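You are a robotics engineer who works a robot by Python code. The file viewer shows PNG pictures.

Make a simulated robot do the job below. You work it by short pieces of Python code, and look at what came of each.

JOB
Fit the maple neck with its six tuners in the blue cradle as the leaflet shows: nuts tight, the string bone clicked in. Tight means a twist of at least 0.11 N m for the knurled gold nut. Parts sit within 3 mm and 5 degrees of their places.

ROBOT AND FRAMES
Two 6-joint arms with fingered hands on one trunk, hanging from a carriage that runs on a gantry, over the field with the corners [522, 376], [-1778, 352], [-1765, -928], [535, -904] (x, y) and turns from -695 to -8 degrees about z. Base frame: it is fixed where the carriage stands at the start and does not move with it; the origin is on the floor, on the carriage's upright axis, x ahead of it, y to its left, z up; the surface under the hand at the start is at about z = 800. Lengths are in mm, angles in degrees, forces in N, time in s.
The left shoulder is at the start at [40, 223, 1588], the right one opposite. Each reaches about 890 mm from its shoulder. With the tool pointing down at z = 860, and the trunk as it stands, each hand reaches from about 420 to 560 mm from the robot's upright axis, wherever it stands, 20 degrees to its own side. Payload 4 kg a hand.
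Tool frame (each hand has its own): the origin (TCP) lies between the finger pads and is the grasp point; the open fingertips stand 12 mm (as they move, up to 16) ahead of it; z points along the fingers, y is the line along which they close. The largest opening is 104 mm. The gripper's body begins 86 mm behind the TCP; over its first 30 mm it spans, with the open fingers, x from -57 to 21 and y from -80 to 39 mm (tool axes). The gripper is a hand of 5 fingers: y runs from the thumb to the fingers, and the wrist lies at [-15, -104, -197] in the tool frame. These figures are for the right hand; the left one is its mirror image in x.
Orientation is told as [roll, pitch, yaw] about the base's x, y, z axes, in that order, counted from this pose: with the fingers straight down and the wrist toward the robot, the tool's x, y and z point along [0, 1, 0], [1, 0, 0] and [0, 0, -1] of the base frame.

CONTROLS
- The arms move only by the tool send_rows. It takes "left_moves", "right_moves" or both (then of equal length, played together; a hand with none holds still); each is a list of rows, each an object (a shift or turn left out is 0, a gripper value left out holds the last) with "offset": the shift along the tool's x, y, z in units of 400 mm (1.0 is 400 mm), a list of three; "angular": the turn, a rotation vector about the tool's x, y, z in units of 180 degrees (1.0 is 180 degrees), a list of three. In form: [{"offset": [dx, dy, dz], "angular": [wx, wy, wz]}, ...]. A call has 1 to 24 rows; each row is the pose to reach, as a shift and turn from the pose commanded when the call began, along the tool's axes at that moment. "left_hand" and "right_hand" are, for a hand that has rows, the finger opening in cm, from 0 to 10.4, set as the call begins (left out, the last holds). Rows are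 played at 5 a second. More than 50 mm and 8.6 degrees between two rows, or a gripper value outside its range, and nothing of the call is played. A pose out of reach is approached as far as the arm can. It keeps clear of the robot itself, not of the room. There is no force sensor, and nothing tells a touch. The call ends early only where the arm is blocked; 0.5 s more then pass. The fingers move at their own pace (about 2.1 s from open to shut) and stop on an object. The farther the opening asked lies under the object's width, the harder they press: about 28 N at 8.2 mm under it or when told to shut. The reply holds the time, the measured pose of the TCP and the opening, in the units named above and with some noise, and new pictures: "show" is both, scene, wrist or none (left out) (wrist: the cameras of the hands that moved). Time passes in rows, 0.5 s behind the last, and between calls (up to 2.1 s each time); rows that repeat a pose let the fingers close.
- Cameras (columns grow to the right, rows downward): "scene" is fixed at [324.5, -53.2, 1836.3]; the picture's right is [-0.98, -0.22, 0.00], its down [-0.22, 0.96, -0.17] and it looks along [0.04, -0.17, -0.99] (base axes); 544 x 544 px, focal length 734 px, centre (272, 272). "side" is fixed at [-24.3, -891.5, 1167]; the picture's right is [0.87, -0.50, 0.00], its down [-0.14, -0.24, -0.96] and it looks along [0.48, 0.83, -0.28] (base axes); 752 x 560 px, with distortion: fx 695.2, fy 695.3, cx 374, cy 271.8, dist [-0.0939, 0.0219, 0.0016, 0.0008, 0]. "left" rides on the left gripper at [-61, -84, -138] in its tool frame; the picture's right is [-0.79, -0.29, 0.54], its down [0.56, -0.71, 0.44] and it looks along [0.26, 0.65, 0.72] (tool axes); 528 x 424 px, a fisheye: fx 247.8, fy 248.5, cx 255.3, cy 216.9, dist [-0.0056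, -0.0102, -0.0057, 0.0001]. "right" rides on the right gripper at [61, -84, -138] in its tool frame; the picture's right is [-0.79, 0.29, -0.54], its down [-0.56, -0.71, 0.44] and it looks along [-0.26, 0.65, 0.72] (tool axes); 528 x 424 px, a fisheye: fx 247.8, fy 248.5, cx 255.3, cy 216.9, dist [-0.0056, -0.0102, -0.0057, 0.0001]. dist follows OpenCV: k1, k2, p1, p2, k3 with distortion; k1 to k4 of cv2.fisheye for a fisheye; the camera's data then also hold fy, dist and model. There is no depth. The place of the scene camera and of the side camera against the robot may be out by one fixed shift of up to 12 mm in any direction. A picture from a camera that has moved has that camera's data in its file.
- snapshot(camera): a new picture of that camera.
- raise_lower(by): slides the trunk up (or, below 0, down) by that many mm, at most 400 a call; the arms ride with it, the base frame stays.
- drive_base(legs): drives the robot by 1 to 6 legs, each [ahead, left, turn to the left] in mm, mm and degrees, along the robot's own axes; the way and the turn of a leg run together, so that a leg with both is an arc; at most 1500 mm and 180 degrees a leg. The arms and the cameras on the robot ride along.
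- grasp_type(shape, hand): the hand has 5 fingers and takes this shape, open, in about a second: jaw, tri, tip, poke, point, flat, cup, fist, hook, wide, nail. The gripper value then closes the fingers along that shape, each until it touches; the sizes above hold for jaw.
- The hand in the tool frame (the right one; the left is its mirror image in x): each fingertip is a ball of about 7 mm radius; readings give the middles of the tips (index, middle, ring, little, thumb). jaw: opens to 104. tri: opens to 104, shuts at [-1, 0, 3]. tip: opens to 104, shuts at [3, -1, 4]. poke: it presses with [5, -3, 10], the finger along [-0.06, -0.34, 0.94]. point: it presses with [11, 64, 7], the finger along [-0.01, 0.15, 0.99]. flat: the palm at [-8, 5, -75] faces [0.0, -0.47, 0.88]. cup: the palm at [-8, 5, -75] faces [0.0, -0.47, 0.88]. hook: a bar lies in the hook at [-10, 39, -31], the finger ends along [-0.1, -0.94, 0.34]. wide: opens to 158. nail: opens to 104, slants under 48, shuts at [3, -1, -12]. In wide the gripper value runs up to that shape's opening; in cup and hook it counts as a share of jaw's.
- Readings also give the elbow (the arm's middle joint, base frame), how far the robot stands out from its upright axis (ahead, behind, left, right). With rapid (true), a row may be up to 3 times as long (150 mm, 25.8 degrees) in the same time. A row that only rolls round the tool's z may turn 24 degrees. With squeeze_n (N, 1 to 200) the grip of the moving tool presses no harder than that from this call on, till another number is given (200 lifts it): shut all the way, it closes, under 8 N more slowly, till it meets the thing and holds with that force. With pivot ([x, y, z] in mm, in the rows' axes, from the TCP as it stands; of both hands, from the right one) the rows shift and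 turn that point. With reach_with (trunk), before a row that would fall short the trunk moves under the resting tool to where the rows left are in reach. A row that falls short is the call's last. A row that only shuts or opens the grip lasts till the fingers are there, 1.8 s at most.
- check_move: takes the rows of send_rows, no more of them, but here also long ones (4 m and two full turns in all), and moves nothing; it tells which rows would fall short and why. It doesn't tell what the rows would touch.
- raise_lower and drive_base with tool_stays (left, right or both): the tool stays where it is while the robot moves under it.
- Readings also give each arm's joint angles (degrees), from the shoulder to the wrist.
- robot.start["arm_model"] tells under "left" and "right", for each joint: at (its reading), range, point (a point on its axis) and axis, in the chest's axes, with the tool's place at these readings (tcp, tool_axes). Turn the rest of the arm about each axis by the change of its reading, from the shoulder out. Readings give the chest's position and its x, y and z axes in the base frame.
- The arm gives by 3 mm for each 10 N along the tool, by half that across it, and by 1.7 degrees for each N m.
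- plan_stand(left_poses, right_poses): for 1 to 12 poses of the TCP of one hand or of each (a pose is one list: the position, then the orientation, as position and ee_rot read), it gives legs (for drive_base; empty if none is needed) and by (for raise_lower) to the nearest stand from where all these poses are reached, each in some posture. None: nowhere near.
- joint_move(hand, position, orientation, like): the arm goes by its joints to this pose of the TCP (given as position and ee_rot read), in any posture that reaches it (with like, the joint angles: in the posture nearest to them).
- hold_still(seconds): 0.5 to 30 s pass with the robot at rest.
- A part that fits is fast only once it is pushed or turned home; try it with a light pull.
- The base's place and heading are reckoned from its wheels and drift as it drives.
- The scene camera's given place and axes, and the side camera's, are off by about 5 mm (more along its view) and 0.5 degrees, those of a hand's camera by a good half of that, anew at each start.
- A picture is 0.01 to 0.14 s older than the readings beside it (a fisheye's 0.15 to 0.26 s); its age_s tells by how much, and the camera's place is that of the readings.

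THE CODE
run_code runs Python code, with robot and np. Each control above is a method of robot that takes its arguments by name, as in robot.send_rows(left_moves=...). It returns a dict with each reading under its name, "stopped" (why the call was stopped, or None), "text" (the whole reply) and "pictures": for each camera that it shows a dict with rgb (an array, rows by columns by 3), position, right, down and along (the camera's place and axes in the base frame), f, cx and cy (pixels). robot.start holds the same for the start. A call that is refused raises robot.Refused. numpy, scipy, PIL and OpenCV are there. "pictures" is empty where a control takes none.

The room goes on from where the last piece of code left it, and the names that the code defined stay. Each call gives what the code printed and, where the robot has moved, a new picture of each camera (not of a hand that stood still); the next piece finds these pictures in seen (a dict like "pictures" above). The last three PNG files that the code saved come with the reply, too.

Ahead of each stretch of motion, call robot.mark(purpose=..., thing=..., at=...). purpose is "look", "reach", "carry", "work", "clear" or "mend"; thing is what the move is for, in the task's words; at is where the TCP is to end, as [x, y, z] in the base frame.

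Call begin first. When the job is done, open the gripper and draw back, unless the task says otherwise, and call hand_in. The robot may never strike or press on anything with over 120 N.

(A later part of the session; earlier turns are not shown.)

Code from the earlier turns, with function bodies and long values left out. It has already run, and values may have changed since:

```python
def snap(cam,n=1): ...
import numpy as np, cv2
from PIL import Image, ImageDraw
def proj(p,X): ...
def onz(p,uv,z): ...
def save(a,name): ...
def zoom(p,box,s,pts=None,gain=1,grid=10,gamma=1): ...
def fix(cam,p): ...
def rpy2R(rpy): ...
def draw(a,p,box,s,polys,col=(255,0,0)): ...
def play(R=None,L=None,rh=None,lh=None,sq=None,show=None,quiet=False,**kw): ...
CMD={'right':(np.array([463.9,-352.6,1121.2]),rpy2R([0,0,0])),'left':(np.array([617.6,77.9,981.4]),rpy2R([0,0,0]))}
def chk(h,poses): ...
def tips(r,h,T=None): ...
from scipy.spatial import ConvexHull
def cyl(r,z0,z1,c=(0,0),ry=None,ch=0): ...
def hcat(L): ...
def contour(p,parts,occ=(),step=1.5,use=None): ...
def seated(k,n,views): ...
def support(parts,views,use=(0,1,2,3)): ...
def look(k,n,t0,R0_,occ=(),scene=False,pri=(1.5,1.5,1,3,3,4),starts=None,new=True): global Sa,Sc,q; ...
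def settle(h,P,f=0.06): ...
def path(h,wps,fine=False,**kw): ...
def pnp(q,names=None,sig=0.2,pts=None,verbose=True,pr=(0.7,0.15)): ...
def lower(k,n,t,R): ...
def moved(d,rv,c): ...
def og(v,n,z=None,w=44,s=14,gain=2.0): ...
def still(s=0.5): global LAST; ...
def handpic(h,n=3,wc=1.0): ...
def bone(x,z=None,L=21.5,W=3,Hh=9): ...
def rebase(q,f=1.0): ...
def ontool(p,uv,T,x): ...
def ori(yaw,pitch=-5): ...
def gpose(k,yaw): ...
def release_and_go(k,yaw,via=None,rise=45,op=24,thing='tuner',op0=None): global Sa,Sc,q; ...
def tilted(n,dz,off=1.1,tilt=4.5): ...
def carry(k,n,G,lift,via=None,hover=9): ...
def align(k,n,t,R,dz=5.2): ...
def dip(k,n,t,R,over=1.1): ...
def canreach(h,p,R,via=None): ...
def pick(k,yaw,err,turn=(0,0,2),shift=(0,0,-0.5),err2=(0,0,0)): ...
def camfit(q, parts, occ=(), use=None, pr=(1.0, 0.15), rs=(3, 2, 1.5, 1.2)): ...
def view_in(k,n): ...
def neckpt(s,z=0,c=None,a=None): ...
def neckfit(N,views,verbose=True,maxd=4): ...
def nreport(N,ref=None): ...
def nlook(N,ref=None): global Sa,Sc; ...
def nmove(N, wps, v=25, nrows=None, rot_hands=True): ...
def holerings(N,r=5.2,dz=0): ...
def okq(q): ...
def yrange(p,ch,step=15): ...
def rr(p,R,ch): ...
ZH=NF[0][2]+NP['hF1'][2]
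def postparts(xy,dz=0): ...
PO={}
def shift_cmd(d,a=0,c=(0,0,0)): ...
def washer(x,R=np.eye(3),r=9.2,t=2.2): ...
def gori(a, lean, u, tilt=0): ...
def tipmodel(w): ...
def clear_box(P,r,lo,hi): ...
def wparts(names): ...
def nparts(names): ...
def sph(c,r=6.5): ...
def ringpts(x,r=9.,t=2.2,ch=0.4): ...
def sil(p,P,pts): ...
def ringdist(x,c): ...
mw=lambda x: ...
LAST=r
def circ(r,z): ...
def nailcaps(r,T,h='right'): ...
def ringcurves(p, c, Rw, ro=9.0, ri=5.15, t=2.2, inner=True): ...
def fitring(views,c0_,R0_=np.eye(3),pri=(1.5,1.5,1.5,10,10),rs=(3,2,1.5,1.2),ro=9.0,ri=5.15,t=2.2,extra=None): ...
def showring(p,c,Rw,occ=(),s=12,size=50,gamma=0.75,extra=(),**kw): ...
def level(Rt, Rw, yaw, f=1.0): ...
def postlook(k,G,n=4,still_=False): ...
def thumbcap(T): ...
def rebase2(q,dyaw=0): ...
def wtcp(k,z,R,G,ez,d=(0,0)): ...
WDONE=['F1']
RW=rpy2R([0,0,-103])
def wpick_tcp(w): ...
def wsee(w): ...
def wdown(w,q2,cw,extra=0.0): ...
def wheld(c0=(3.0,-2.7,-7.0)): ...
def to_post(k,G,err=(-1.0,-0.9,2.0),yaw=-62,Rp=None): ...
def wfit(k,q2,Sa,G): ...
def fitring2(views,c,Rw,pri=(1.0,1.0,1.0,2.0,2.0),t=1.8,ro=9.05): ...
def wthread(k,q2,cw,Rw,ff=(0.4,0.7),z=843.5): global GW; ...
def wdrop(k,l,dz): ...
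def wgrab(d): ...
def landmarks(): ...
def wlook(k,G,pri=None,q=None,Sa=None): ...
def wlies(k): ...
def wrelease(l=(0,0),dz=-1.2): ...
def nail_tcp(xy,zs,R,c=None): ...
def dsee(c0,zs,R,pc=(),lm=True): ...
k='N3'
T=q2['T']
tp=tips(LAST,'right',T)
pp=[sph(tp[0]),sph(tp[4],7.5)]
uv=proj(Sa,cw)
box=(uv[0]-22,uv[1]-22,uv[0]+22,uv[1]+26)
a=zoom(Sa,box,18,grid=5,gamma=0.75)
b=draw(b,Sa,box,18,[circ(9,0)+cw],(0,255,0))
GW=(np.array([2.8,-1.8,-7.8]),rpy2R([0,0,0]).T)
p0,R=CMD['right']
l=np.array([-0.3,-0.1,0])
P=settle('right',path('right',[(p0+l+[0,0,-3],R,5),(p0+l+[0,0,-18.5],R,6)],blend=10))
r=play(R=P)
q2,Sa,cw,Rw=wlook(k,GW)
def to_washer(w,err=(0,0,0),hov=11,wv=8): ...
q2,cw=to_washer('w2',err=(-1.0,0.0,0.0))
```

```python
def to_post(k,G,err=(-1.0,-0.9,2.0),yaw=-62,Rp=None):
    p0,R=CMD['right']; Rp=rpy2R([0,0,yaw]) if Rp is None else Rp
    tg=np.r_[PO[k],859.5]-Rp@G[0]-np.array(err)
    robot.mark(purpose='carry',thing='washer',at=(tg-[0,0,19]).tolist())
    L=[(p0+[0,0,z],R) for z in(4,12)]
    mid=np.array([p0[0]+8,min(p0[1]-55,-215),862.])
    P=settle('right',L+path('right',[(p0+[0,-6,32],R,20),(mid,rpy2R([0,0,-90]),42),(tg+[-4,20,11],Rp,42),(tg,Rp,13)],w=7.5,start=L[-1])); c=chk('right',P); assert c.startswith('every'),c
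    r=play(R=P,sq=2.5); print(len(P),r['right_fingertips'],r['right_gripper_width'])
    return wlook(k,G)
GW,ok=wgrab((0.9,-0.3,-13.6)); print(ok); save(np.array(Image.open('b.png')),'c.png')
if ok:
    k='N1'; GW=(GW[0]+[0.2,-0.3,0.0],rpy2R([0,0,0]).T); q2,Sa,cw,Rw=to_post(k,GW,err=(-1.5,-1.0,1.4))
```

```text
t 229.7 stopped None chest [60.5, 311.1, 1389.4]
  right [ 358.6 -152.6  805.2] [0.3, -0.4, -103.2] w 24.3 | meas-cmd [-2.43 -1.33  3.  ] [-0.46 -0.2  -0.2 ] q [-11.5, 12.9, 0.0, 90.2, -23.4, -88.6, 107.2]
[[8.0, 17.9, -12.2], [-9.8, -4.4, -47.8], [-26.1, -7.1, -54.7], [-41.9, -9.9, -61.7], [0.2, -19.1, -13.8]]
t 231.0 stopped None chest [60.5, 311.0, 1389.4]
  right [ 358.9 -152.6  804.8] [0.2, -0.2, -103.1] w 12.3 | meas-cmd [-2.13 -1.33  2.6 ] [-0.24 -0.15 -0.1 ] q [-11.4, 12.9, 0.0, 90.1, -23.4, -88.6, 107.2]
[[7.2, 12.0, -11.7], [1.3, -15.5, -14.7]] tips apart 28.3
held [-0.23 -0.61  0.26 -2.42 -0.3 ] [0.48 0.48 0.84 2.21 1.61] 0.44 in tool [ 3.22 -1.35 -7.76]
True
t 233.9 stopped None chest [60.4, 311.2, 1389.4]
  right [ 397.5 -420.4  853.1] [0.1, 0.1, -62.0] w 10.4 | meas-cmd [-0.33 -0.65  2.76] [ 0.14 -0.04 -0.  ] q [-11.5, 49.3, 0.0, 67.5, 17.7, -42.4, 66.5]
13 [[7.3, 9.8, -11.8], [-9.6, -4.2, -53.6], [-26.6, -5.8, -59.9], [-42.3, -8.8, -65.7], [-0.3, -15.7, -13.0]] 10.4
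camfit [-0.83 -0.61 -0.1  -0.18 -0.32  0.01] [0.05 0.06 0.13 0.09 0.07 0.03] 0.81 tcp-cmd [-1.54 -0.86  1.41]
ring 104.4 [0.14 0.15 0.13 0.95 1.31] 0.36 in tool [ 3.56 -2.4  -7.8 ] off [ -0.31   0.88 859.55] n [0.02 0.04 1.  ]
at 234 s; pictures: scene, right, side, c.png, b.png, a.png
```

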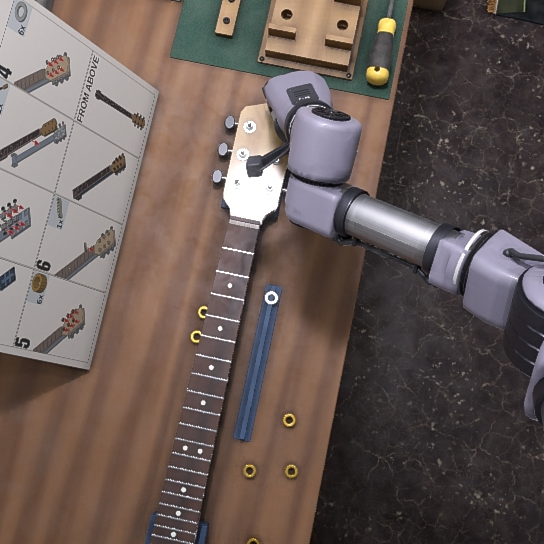

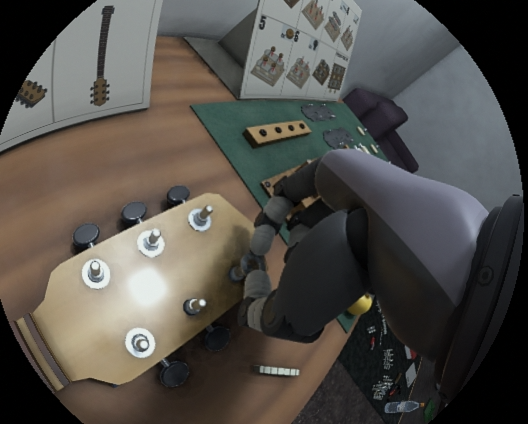

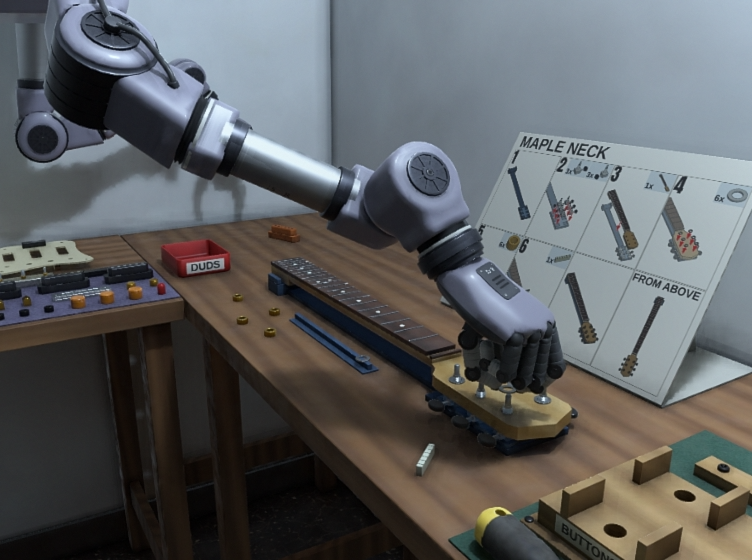

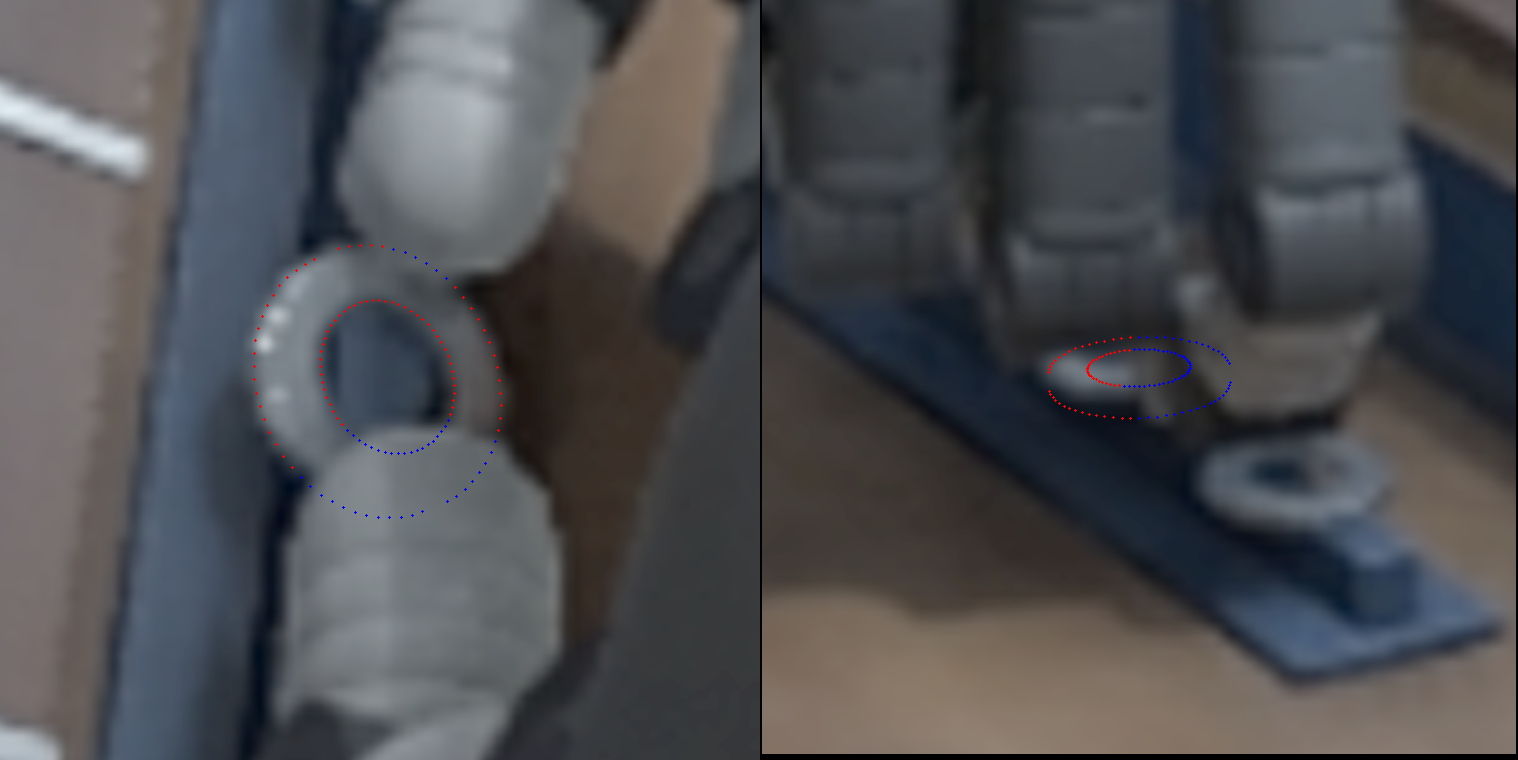

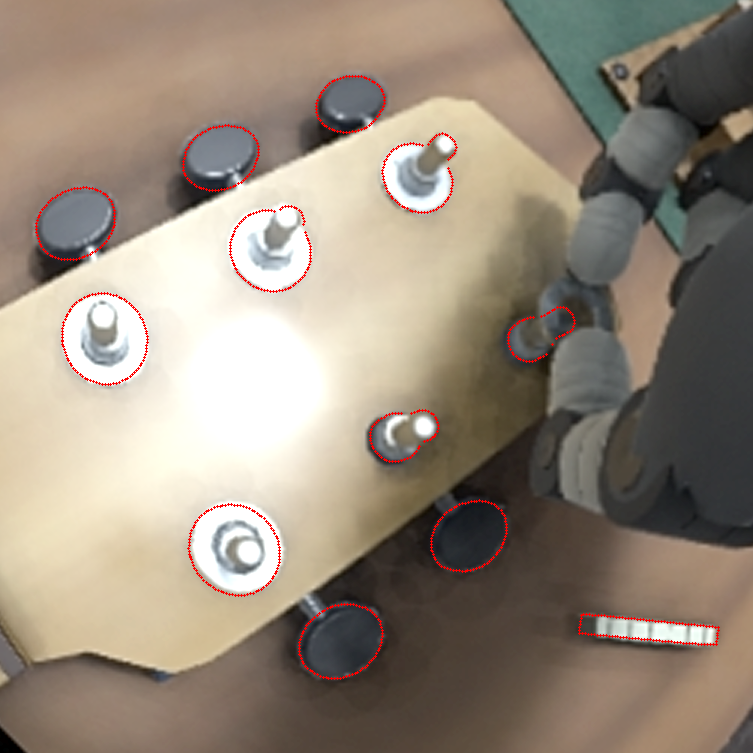

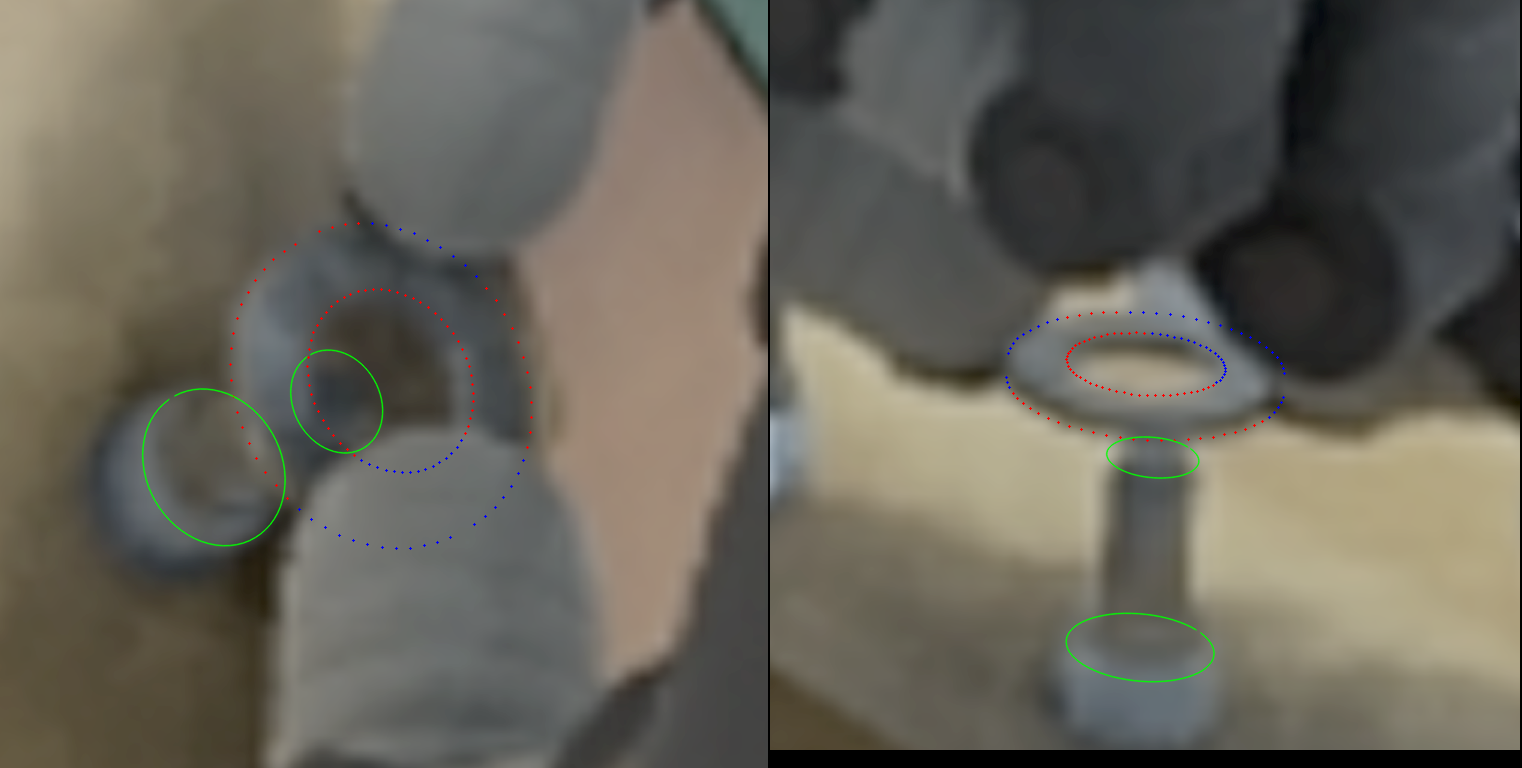

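```python
q2,Sa,cw,Rw=wthread(k,q2,cw,Rw,ff=(0.0,0.2),z=843)
```

```text
t 235.2 stopped None chest [60.5, 311.2, 1389.4]
  right [ 396.4 -421.6  836. ] [0.0, 0.0, -62.1] w 9.7 | meas-cmd [-1.74 -1.17  2.21] [ 0.   0.  -0.1] q [-8.2, 46.6, 0.0, 62.8, 16.2, -40.3, 63.9]
5 [[6.9, 10.0, -11.0], [-9.6, -4.2, -53.6], [-26.6, -5.8, -59.9], [-42.3, -8.8, -65.7], [1.8, -14.7, -12.4]]
camfit [-0.16 -0.09  0.35  0.22 -0.03  0.1 ] [0.04 0.04 0.11 0.08 0.06 0.03] 0.75 tcp-cmd [-0.99 -1.09  1.79]
ring 55.4 [0.14 0.3  0.22 1.82 1.69] 0.52 in tool [ 4.19 -2.11 -8.14] off [  1.28  -0.03 843.74] n [0.04 0.04 1.  ]
at 235 s; pictures: scene, right, side, b.png, a.png
```

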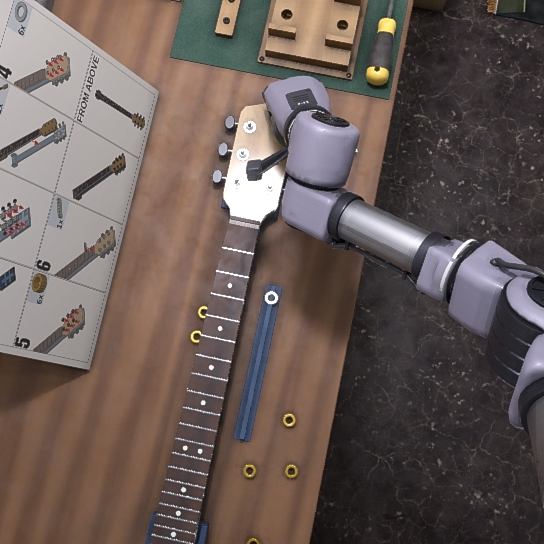

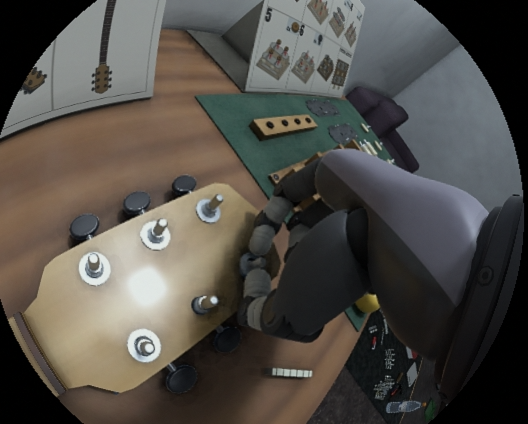

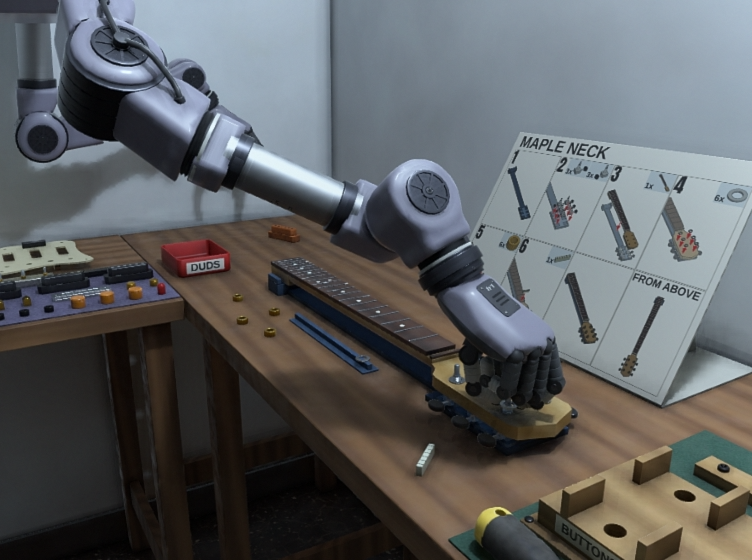

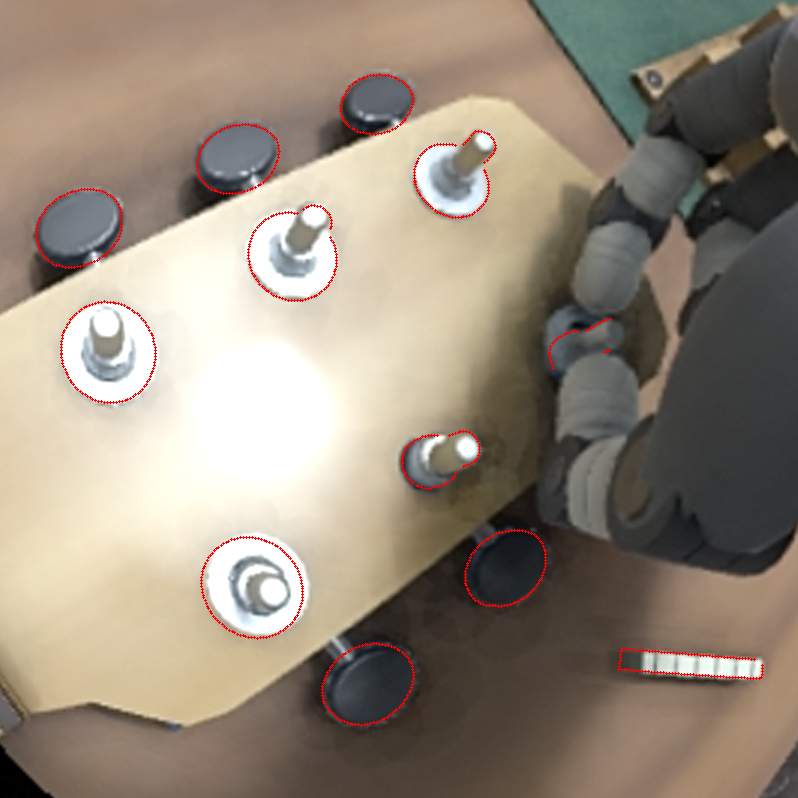

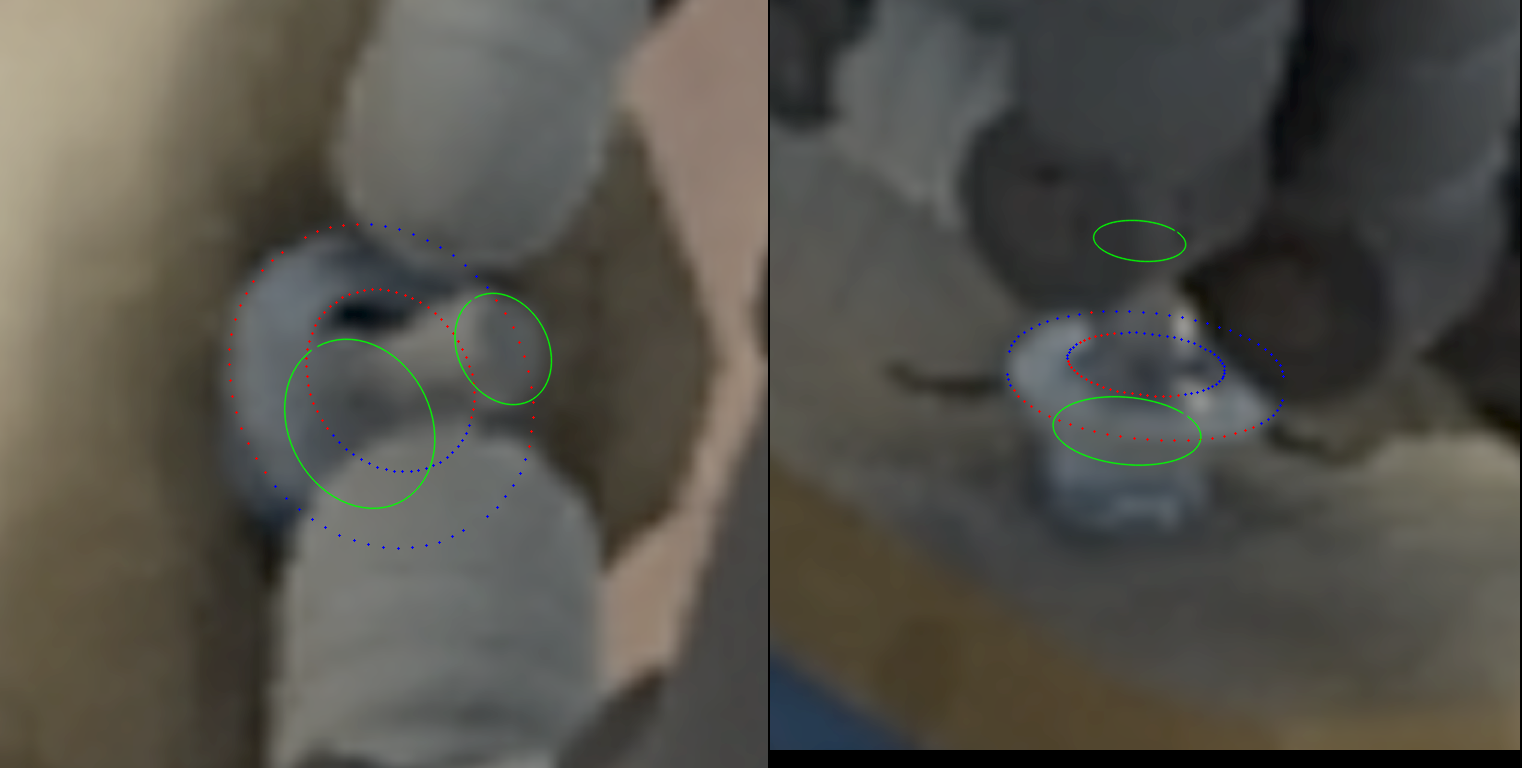

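```python
wrelease((-0.8,0.1),-3.6); WDONE.append(k)
q2,cw=to_washer('w1',err=(-1.5,0.0,0.0)); wlies(k)
```

```text
t 240.7 stopped None chest [60.5, 311.1, 1389.4]
  right [ 358.  -187.   817.7] [0.0, -0.1, -103.1] w 24.9 | meas-cmd [-3.03 -0.03  1.9 ] [-0.1   0.02 -0.1 ] q [-11.9, 18.8, 0.0, 91.2, -17.1, -89.3, 107.1]
10 [[8.1, 18.9, -11.8], [-9.4, -4.6, -46.8], [-25.9, -6.7, -56.5], [-41.3, -10.1, -61.6], [0.7, -20.6, -12.3]]
pnp 2 [-0.75 -0.34 -0.82 -0.02  0.   -0.15] rms 0.08 tcp-cmd [-2.43 -0.41 -0.08]
washer [0.59 0.15] [0.11 0.1 ] 0.54
tips [ 362.17 -207.62  827.55] [ 364.   -167.48  827.99] to go [  0.93   0.41 -10.92] [  -0.02   -0.09 -103.22]
lies N1 [-0.17  0.15 -0.52  0.89 -0.34] 0.22
at 241 s; pictures: scene, right, side, a.png, c.png
```

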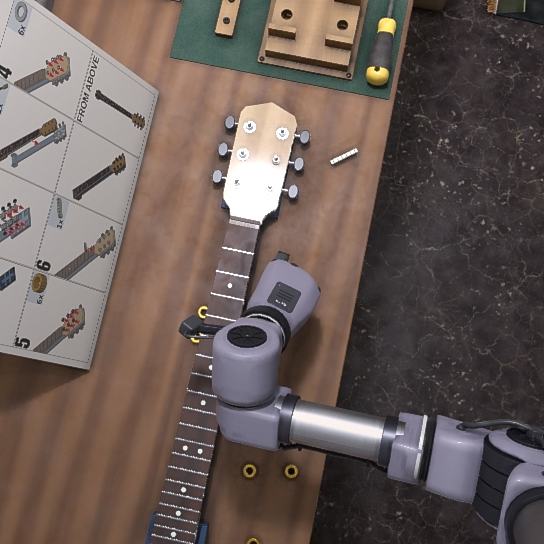

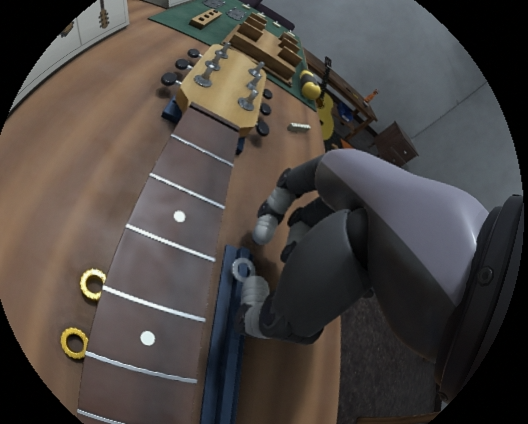

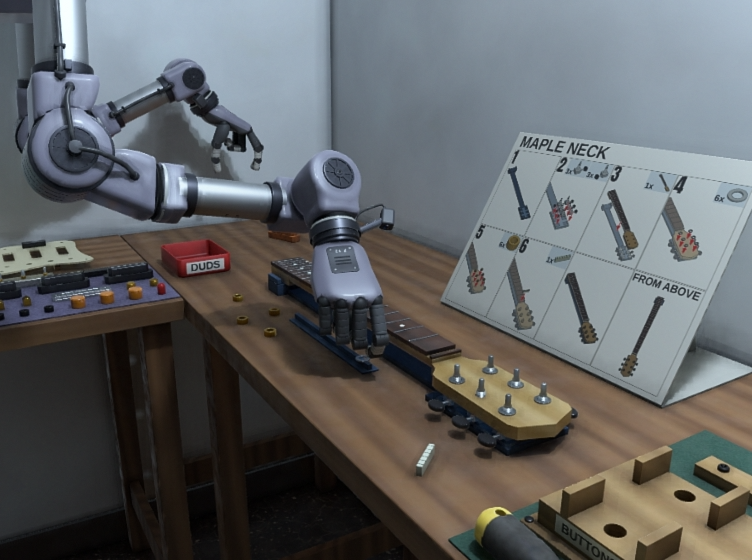

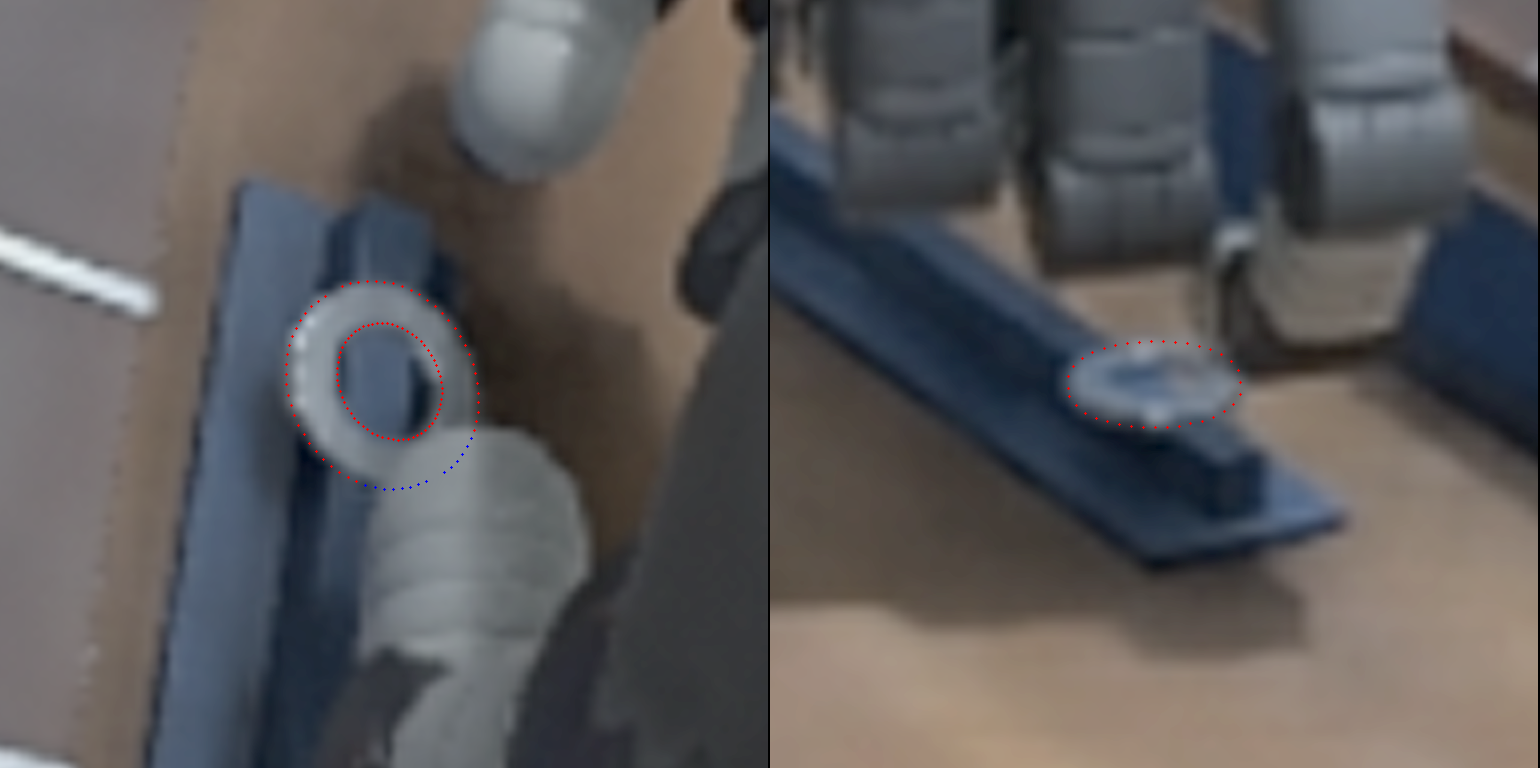

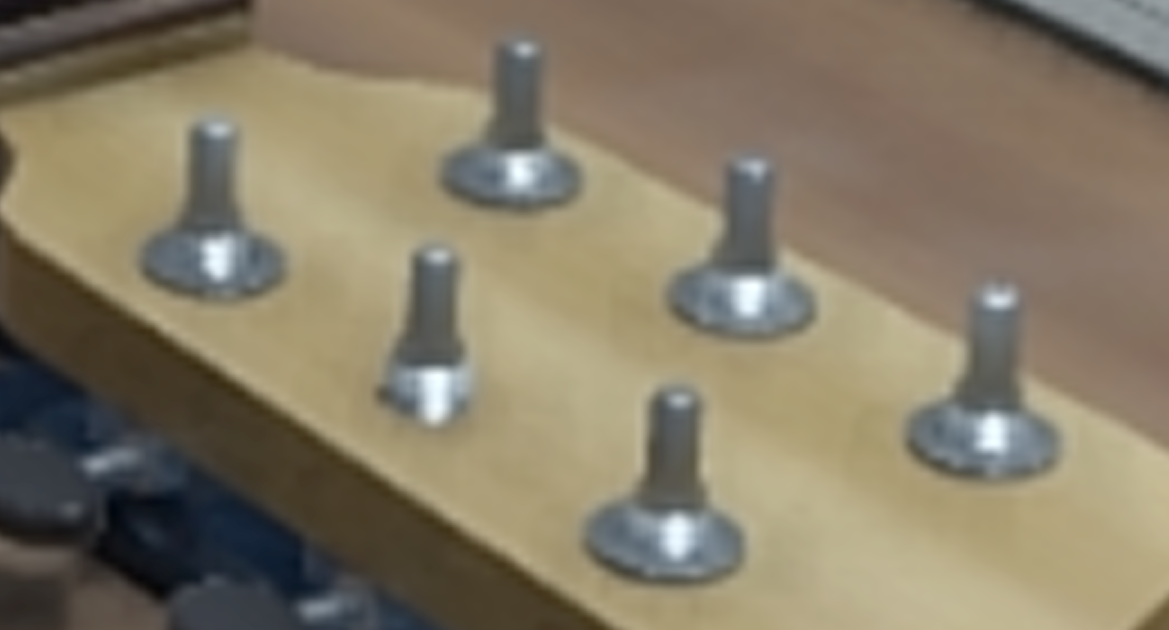

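```python
GW,ok=wgrab((1.8,2.2,-13.6)); print(ok); save(np.array(Image.open('b.png')),'c.png')
if ok:
    k='N2'; GW=(GW[0]+[0.3,-0.5,0.0],rpy2R([0,0,0]).T); q2,Sa,cw,Rw=to_post(k,GW,err=(-1.3,-0.8,1.4))
```

```text
t 241.9 stopped None chest [60.7, 311.1, 1389.4]
  right [ 360.8 -187.3  805.8] [0.1, -0.1, -103.1] w 25.4 | meas-cmd [-2.03 -2.53  3.6 ] [-0.12 -0.07 -0.1 ] q [-11.2, 17.9, 0.0, 88.3, -18.1, -87.1, 107.6]
[[7.9, 17.3, -11.9], [-9.4, -4.6, -46.8], [-25.9, -6.7, -56.5], [-41.3, -10.1, -61.6], [0.7, -20.6, -12.3]]
t 243.2 stopped None chest [60.5, 311.0, 1389.4]
  right [ 360.5 -187.2  805.6] [0.1, -0.1, -103.1] w 13.0 | meas-cmd [-2.33 -2.43  3.4 ] [-0.12 -0.07 -0.1 ] q [-11.1, 17.9, 0.0, 88.3, -18.2, -87.1, 107.6]
[[7.0, 10.5, -11.7], [1.1, -16.0, -14.3]] tips apart 27.3
held [-1.   -0.41  0.09  0.58  1.69] [0.49 0.48 0.85 2.46 1.59] 0.52 in tool [ 2.41 -1.37 -7.59]
True
t 246.3 stopped None chest [60.5, 311.2, 1389.4]
  right [ 395.2 -376.9  853.2] [0.1, -0.1, -62.2] w 0.0 | meas-cmd [-3.06  0.4   2.69] [-0.04 -0.14 -0.2 ] q [-16.9, 48.4, 0.0, 77.3, 12.2, -47.4, 74.8]
13 [[6.5, 4.7, -11.5], [-9.5, -4.4, -46.7], [-25.8, -7.6, -56.9], [-41.6, -10.0, -62.1], [1.0, -6.7, -12.3]] 0.0
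camfit [-1.5  -0.11  0.17 -0.02 -0.04 -0.4 ] [0.05 0.09 0.17 0.09 0.09 0.05] 0.76 tcp-cmd [-3.29  0.19  1.87]
ring 16.9 [0.67 0.58 0.29 1.9  1.93] 0.17 in tool [ 2.65 -1.62 -6.72] off [ -1.91   0.73 859.1 ] n [-0.  0.  1.]
at 246 s; pictures: scene, right, side, c.png, b.png, a.png
```

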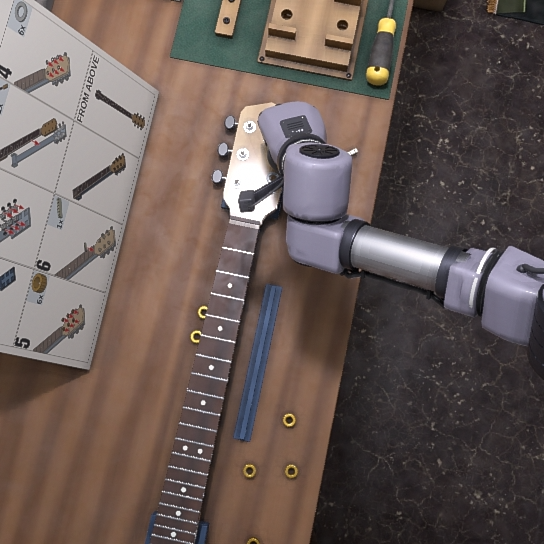

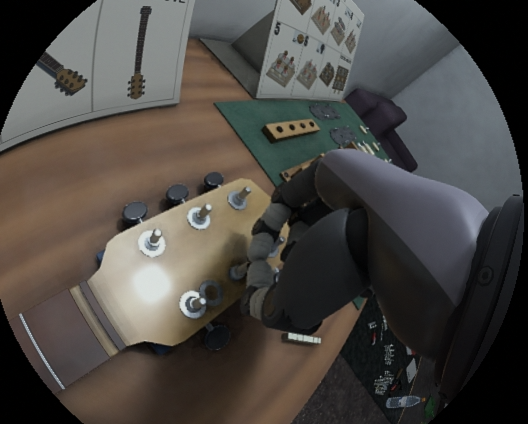

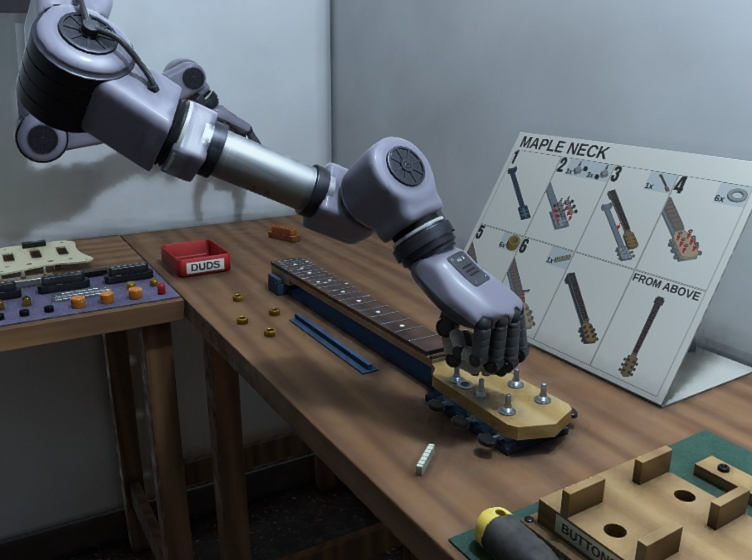

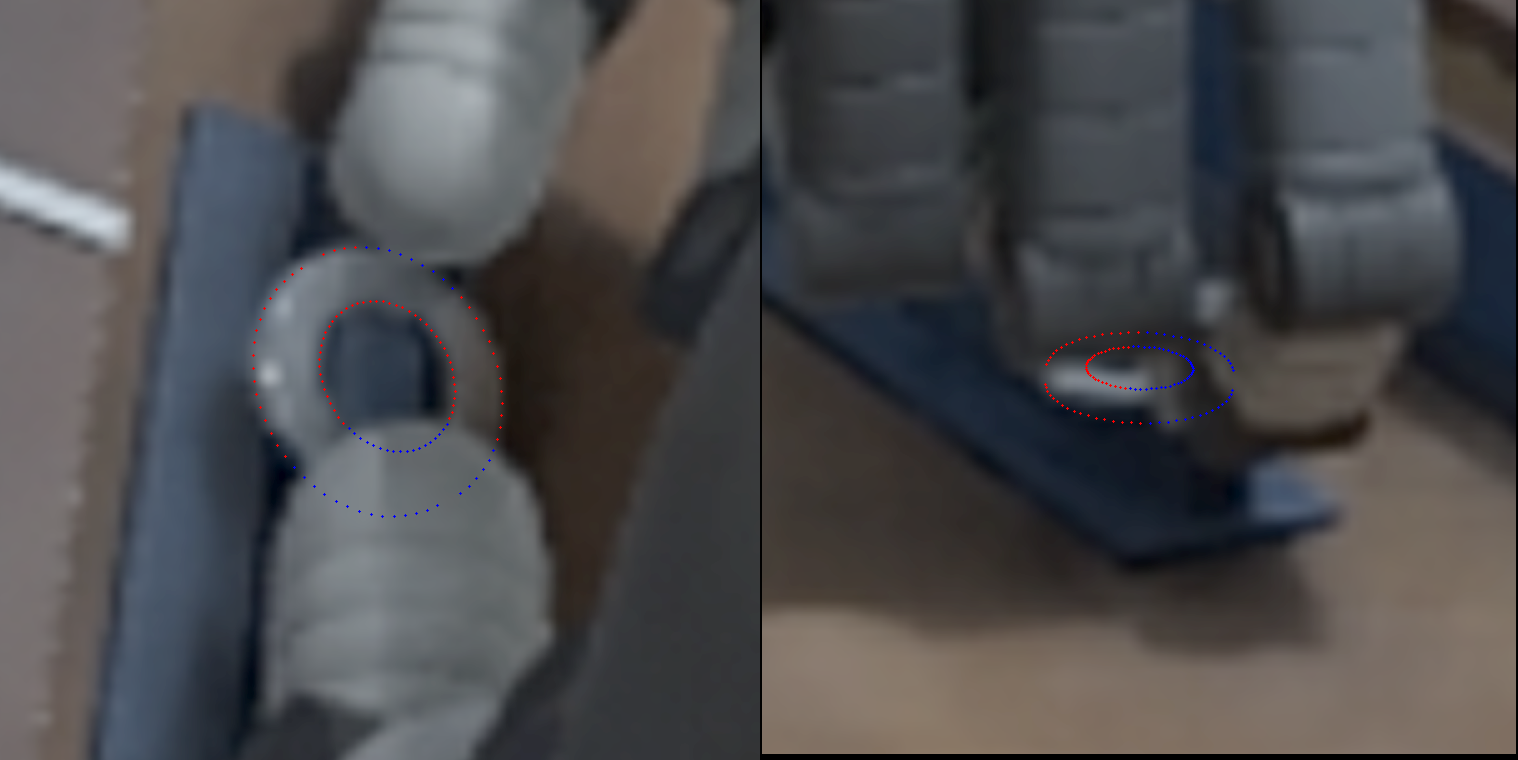

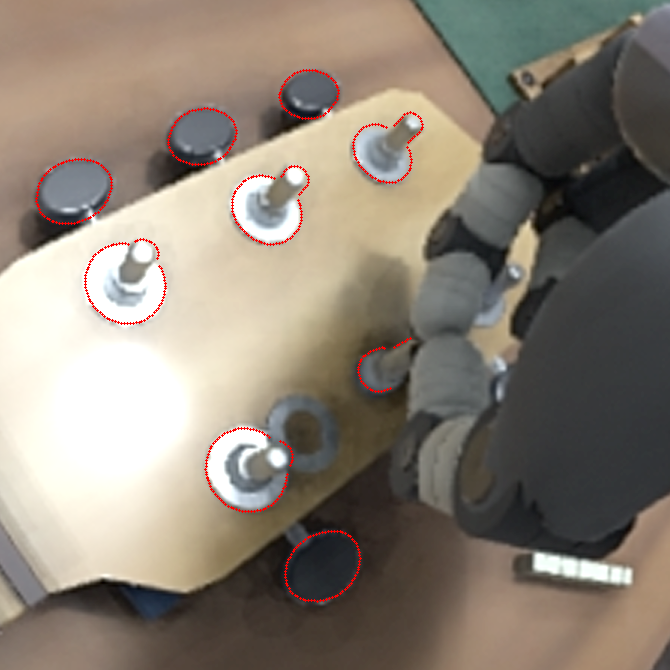

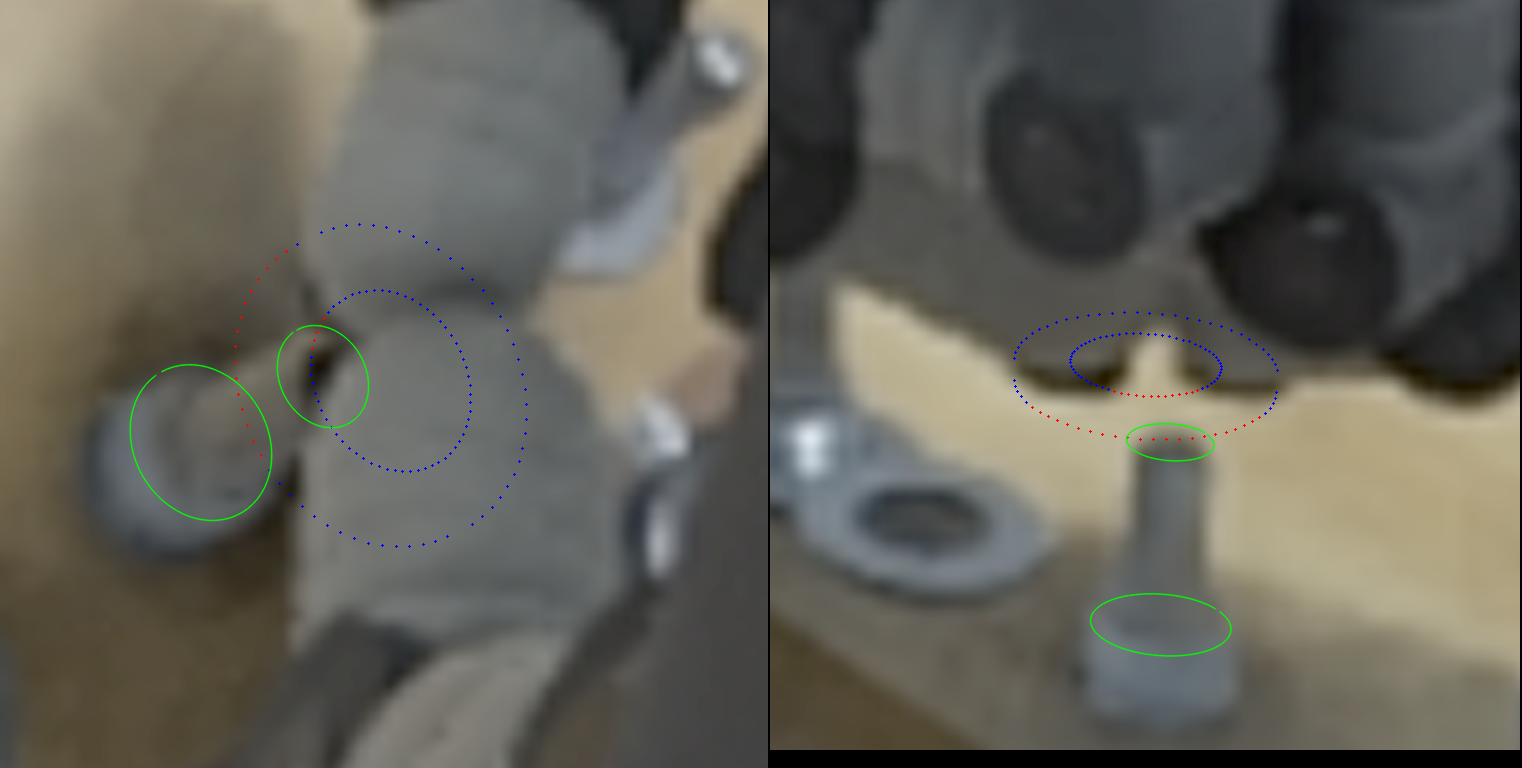

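```python
X=onz(q2,(210,292),ZH+1.8); print(X)
pc=[('c',np.r_[PO['N3'],837],np.r_[PO['N3'],852],4)]
(cw,Rw),x,sd,rms=fitring([(q2,pc,True),(Sa,pc,False)],X,pri=(2,2,1,6,6),t=1.8); print(cw,Rw[:,2],sd,rms,cw[:2]-PO['N3'],cw[:2]-PO['N2'])
WD3=cw.copy()
save(hcat([showring(q2,cw,Rw,pc,s=12,size=60),showring(Sa,cw,Rw,pc,s=15,size=48)]),'a.png')
T=q2['T']; uv=proj(Sa,T[0]+[0,0,25]); box=(uv[0]-55,uv[1]-45,uv[0]+55,uv[1]+35); a=zoom(Sa,box,12,gamma=0.55,grid=10)
for xt,col in((-10,(255,0,0)),(-29,(0,255,0))):
    for zt in(-25,-30,-35):
        a=draw(a,Sa,box,12,[np.array([T[0]+T[1]@[xt,y_,zt] for y_ in(0,10,20,30,40)])],col)
        for y_ in(0,10,20,30,40): cv2.circle(a,tuple(np.round((proj(Sa,T[0]+T[1]@[xt,y_,zt])-box[:2])*12).astype(int).tolist()),3,col,-1)
save(a,'b.png')
```

```text
[ 397.91 -348.66  836.7 ]
[ 397.36 -348.56  837.52] [ 0.08 -0.11  0.99] [0.06 0.09 0.14 1.13 1.13] 0.33666341822031975 [ -0.68 -15.7 ] [-1.13 26.62]
at 246 s; pictures: a.png, b.png
```

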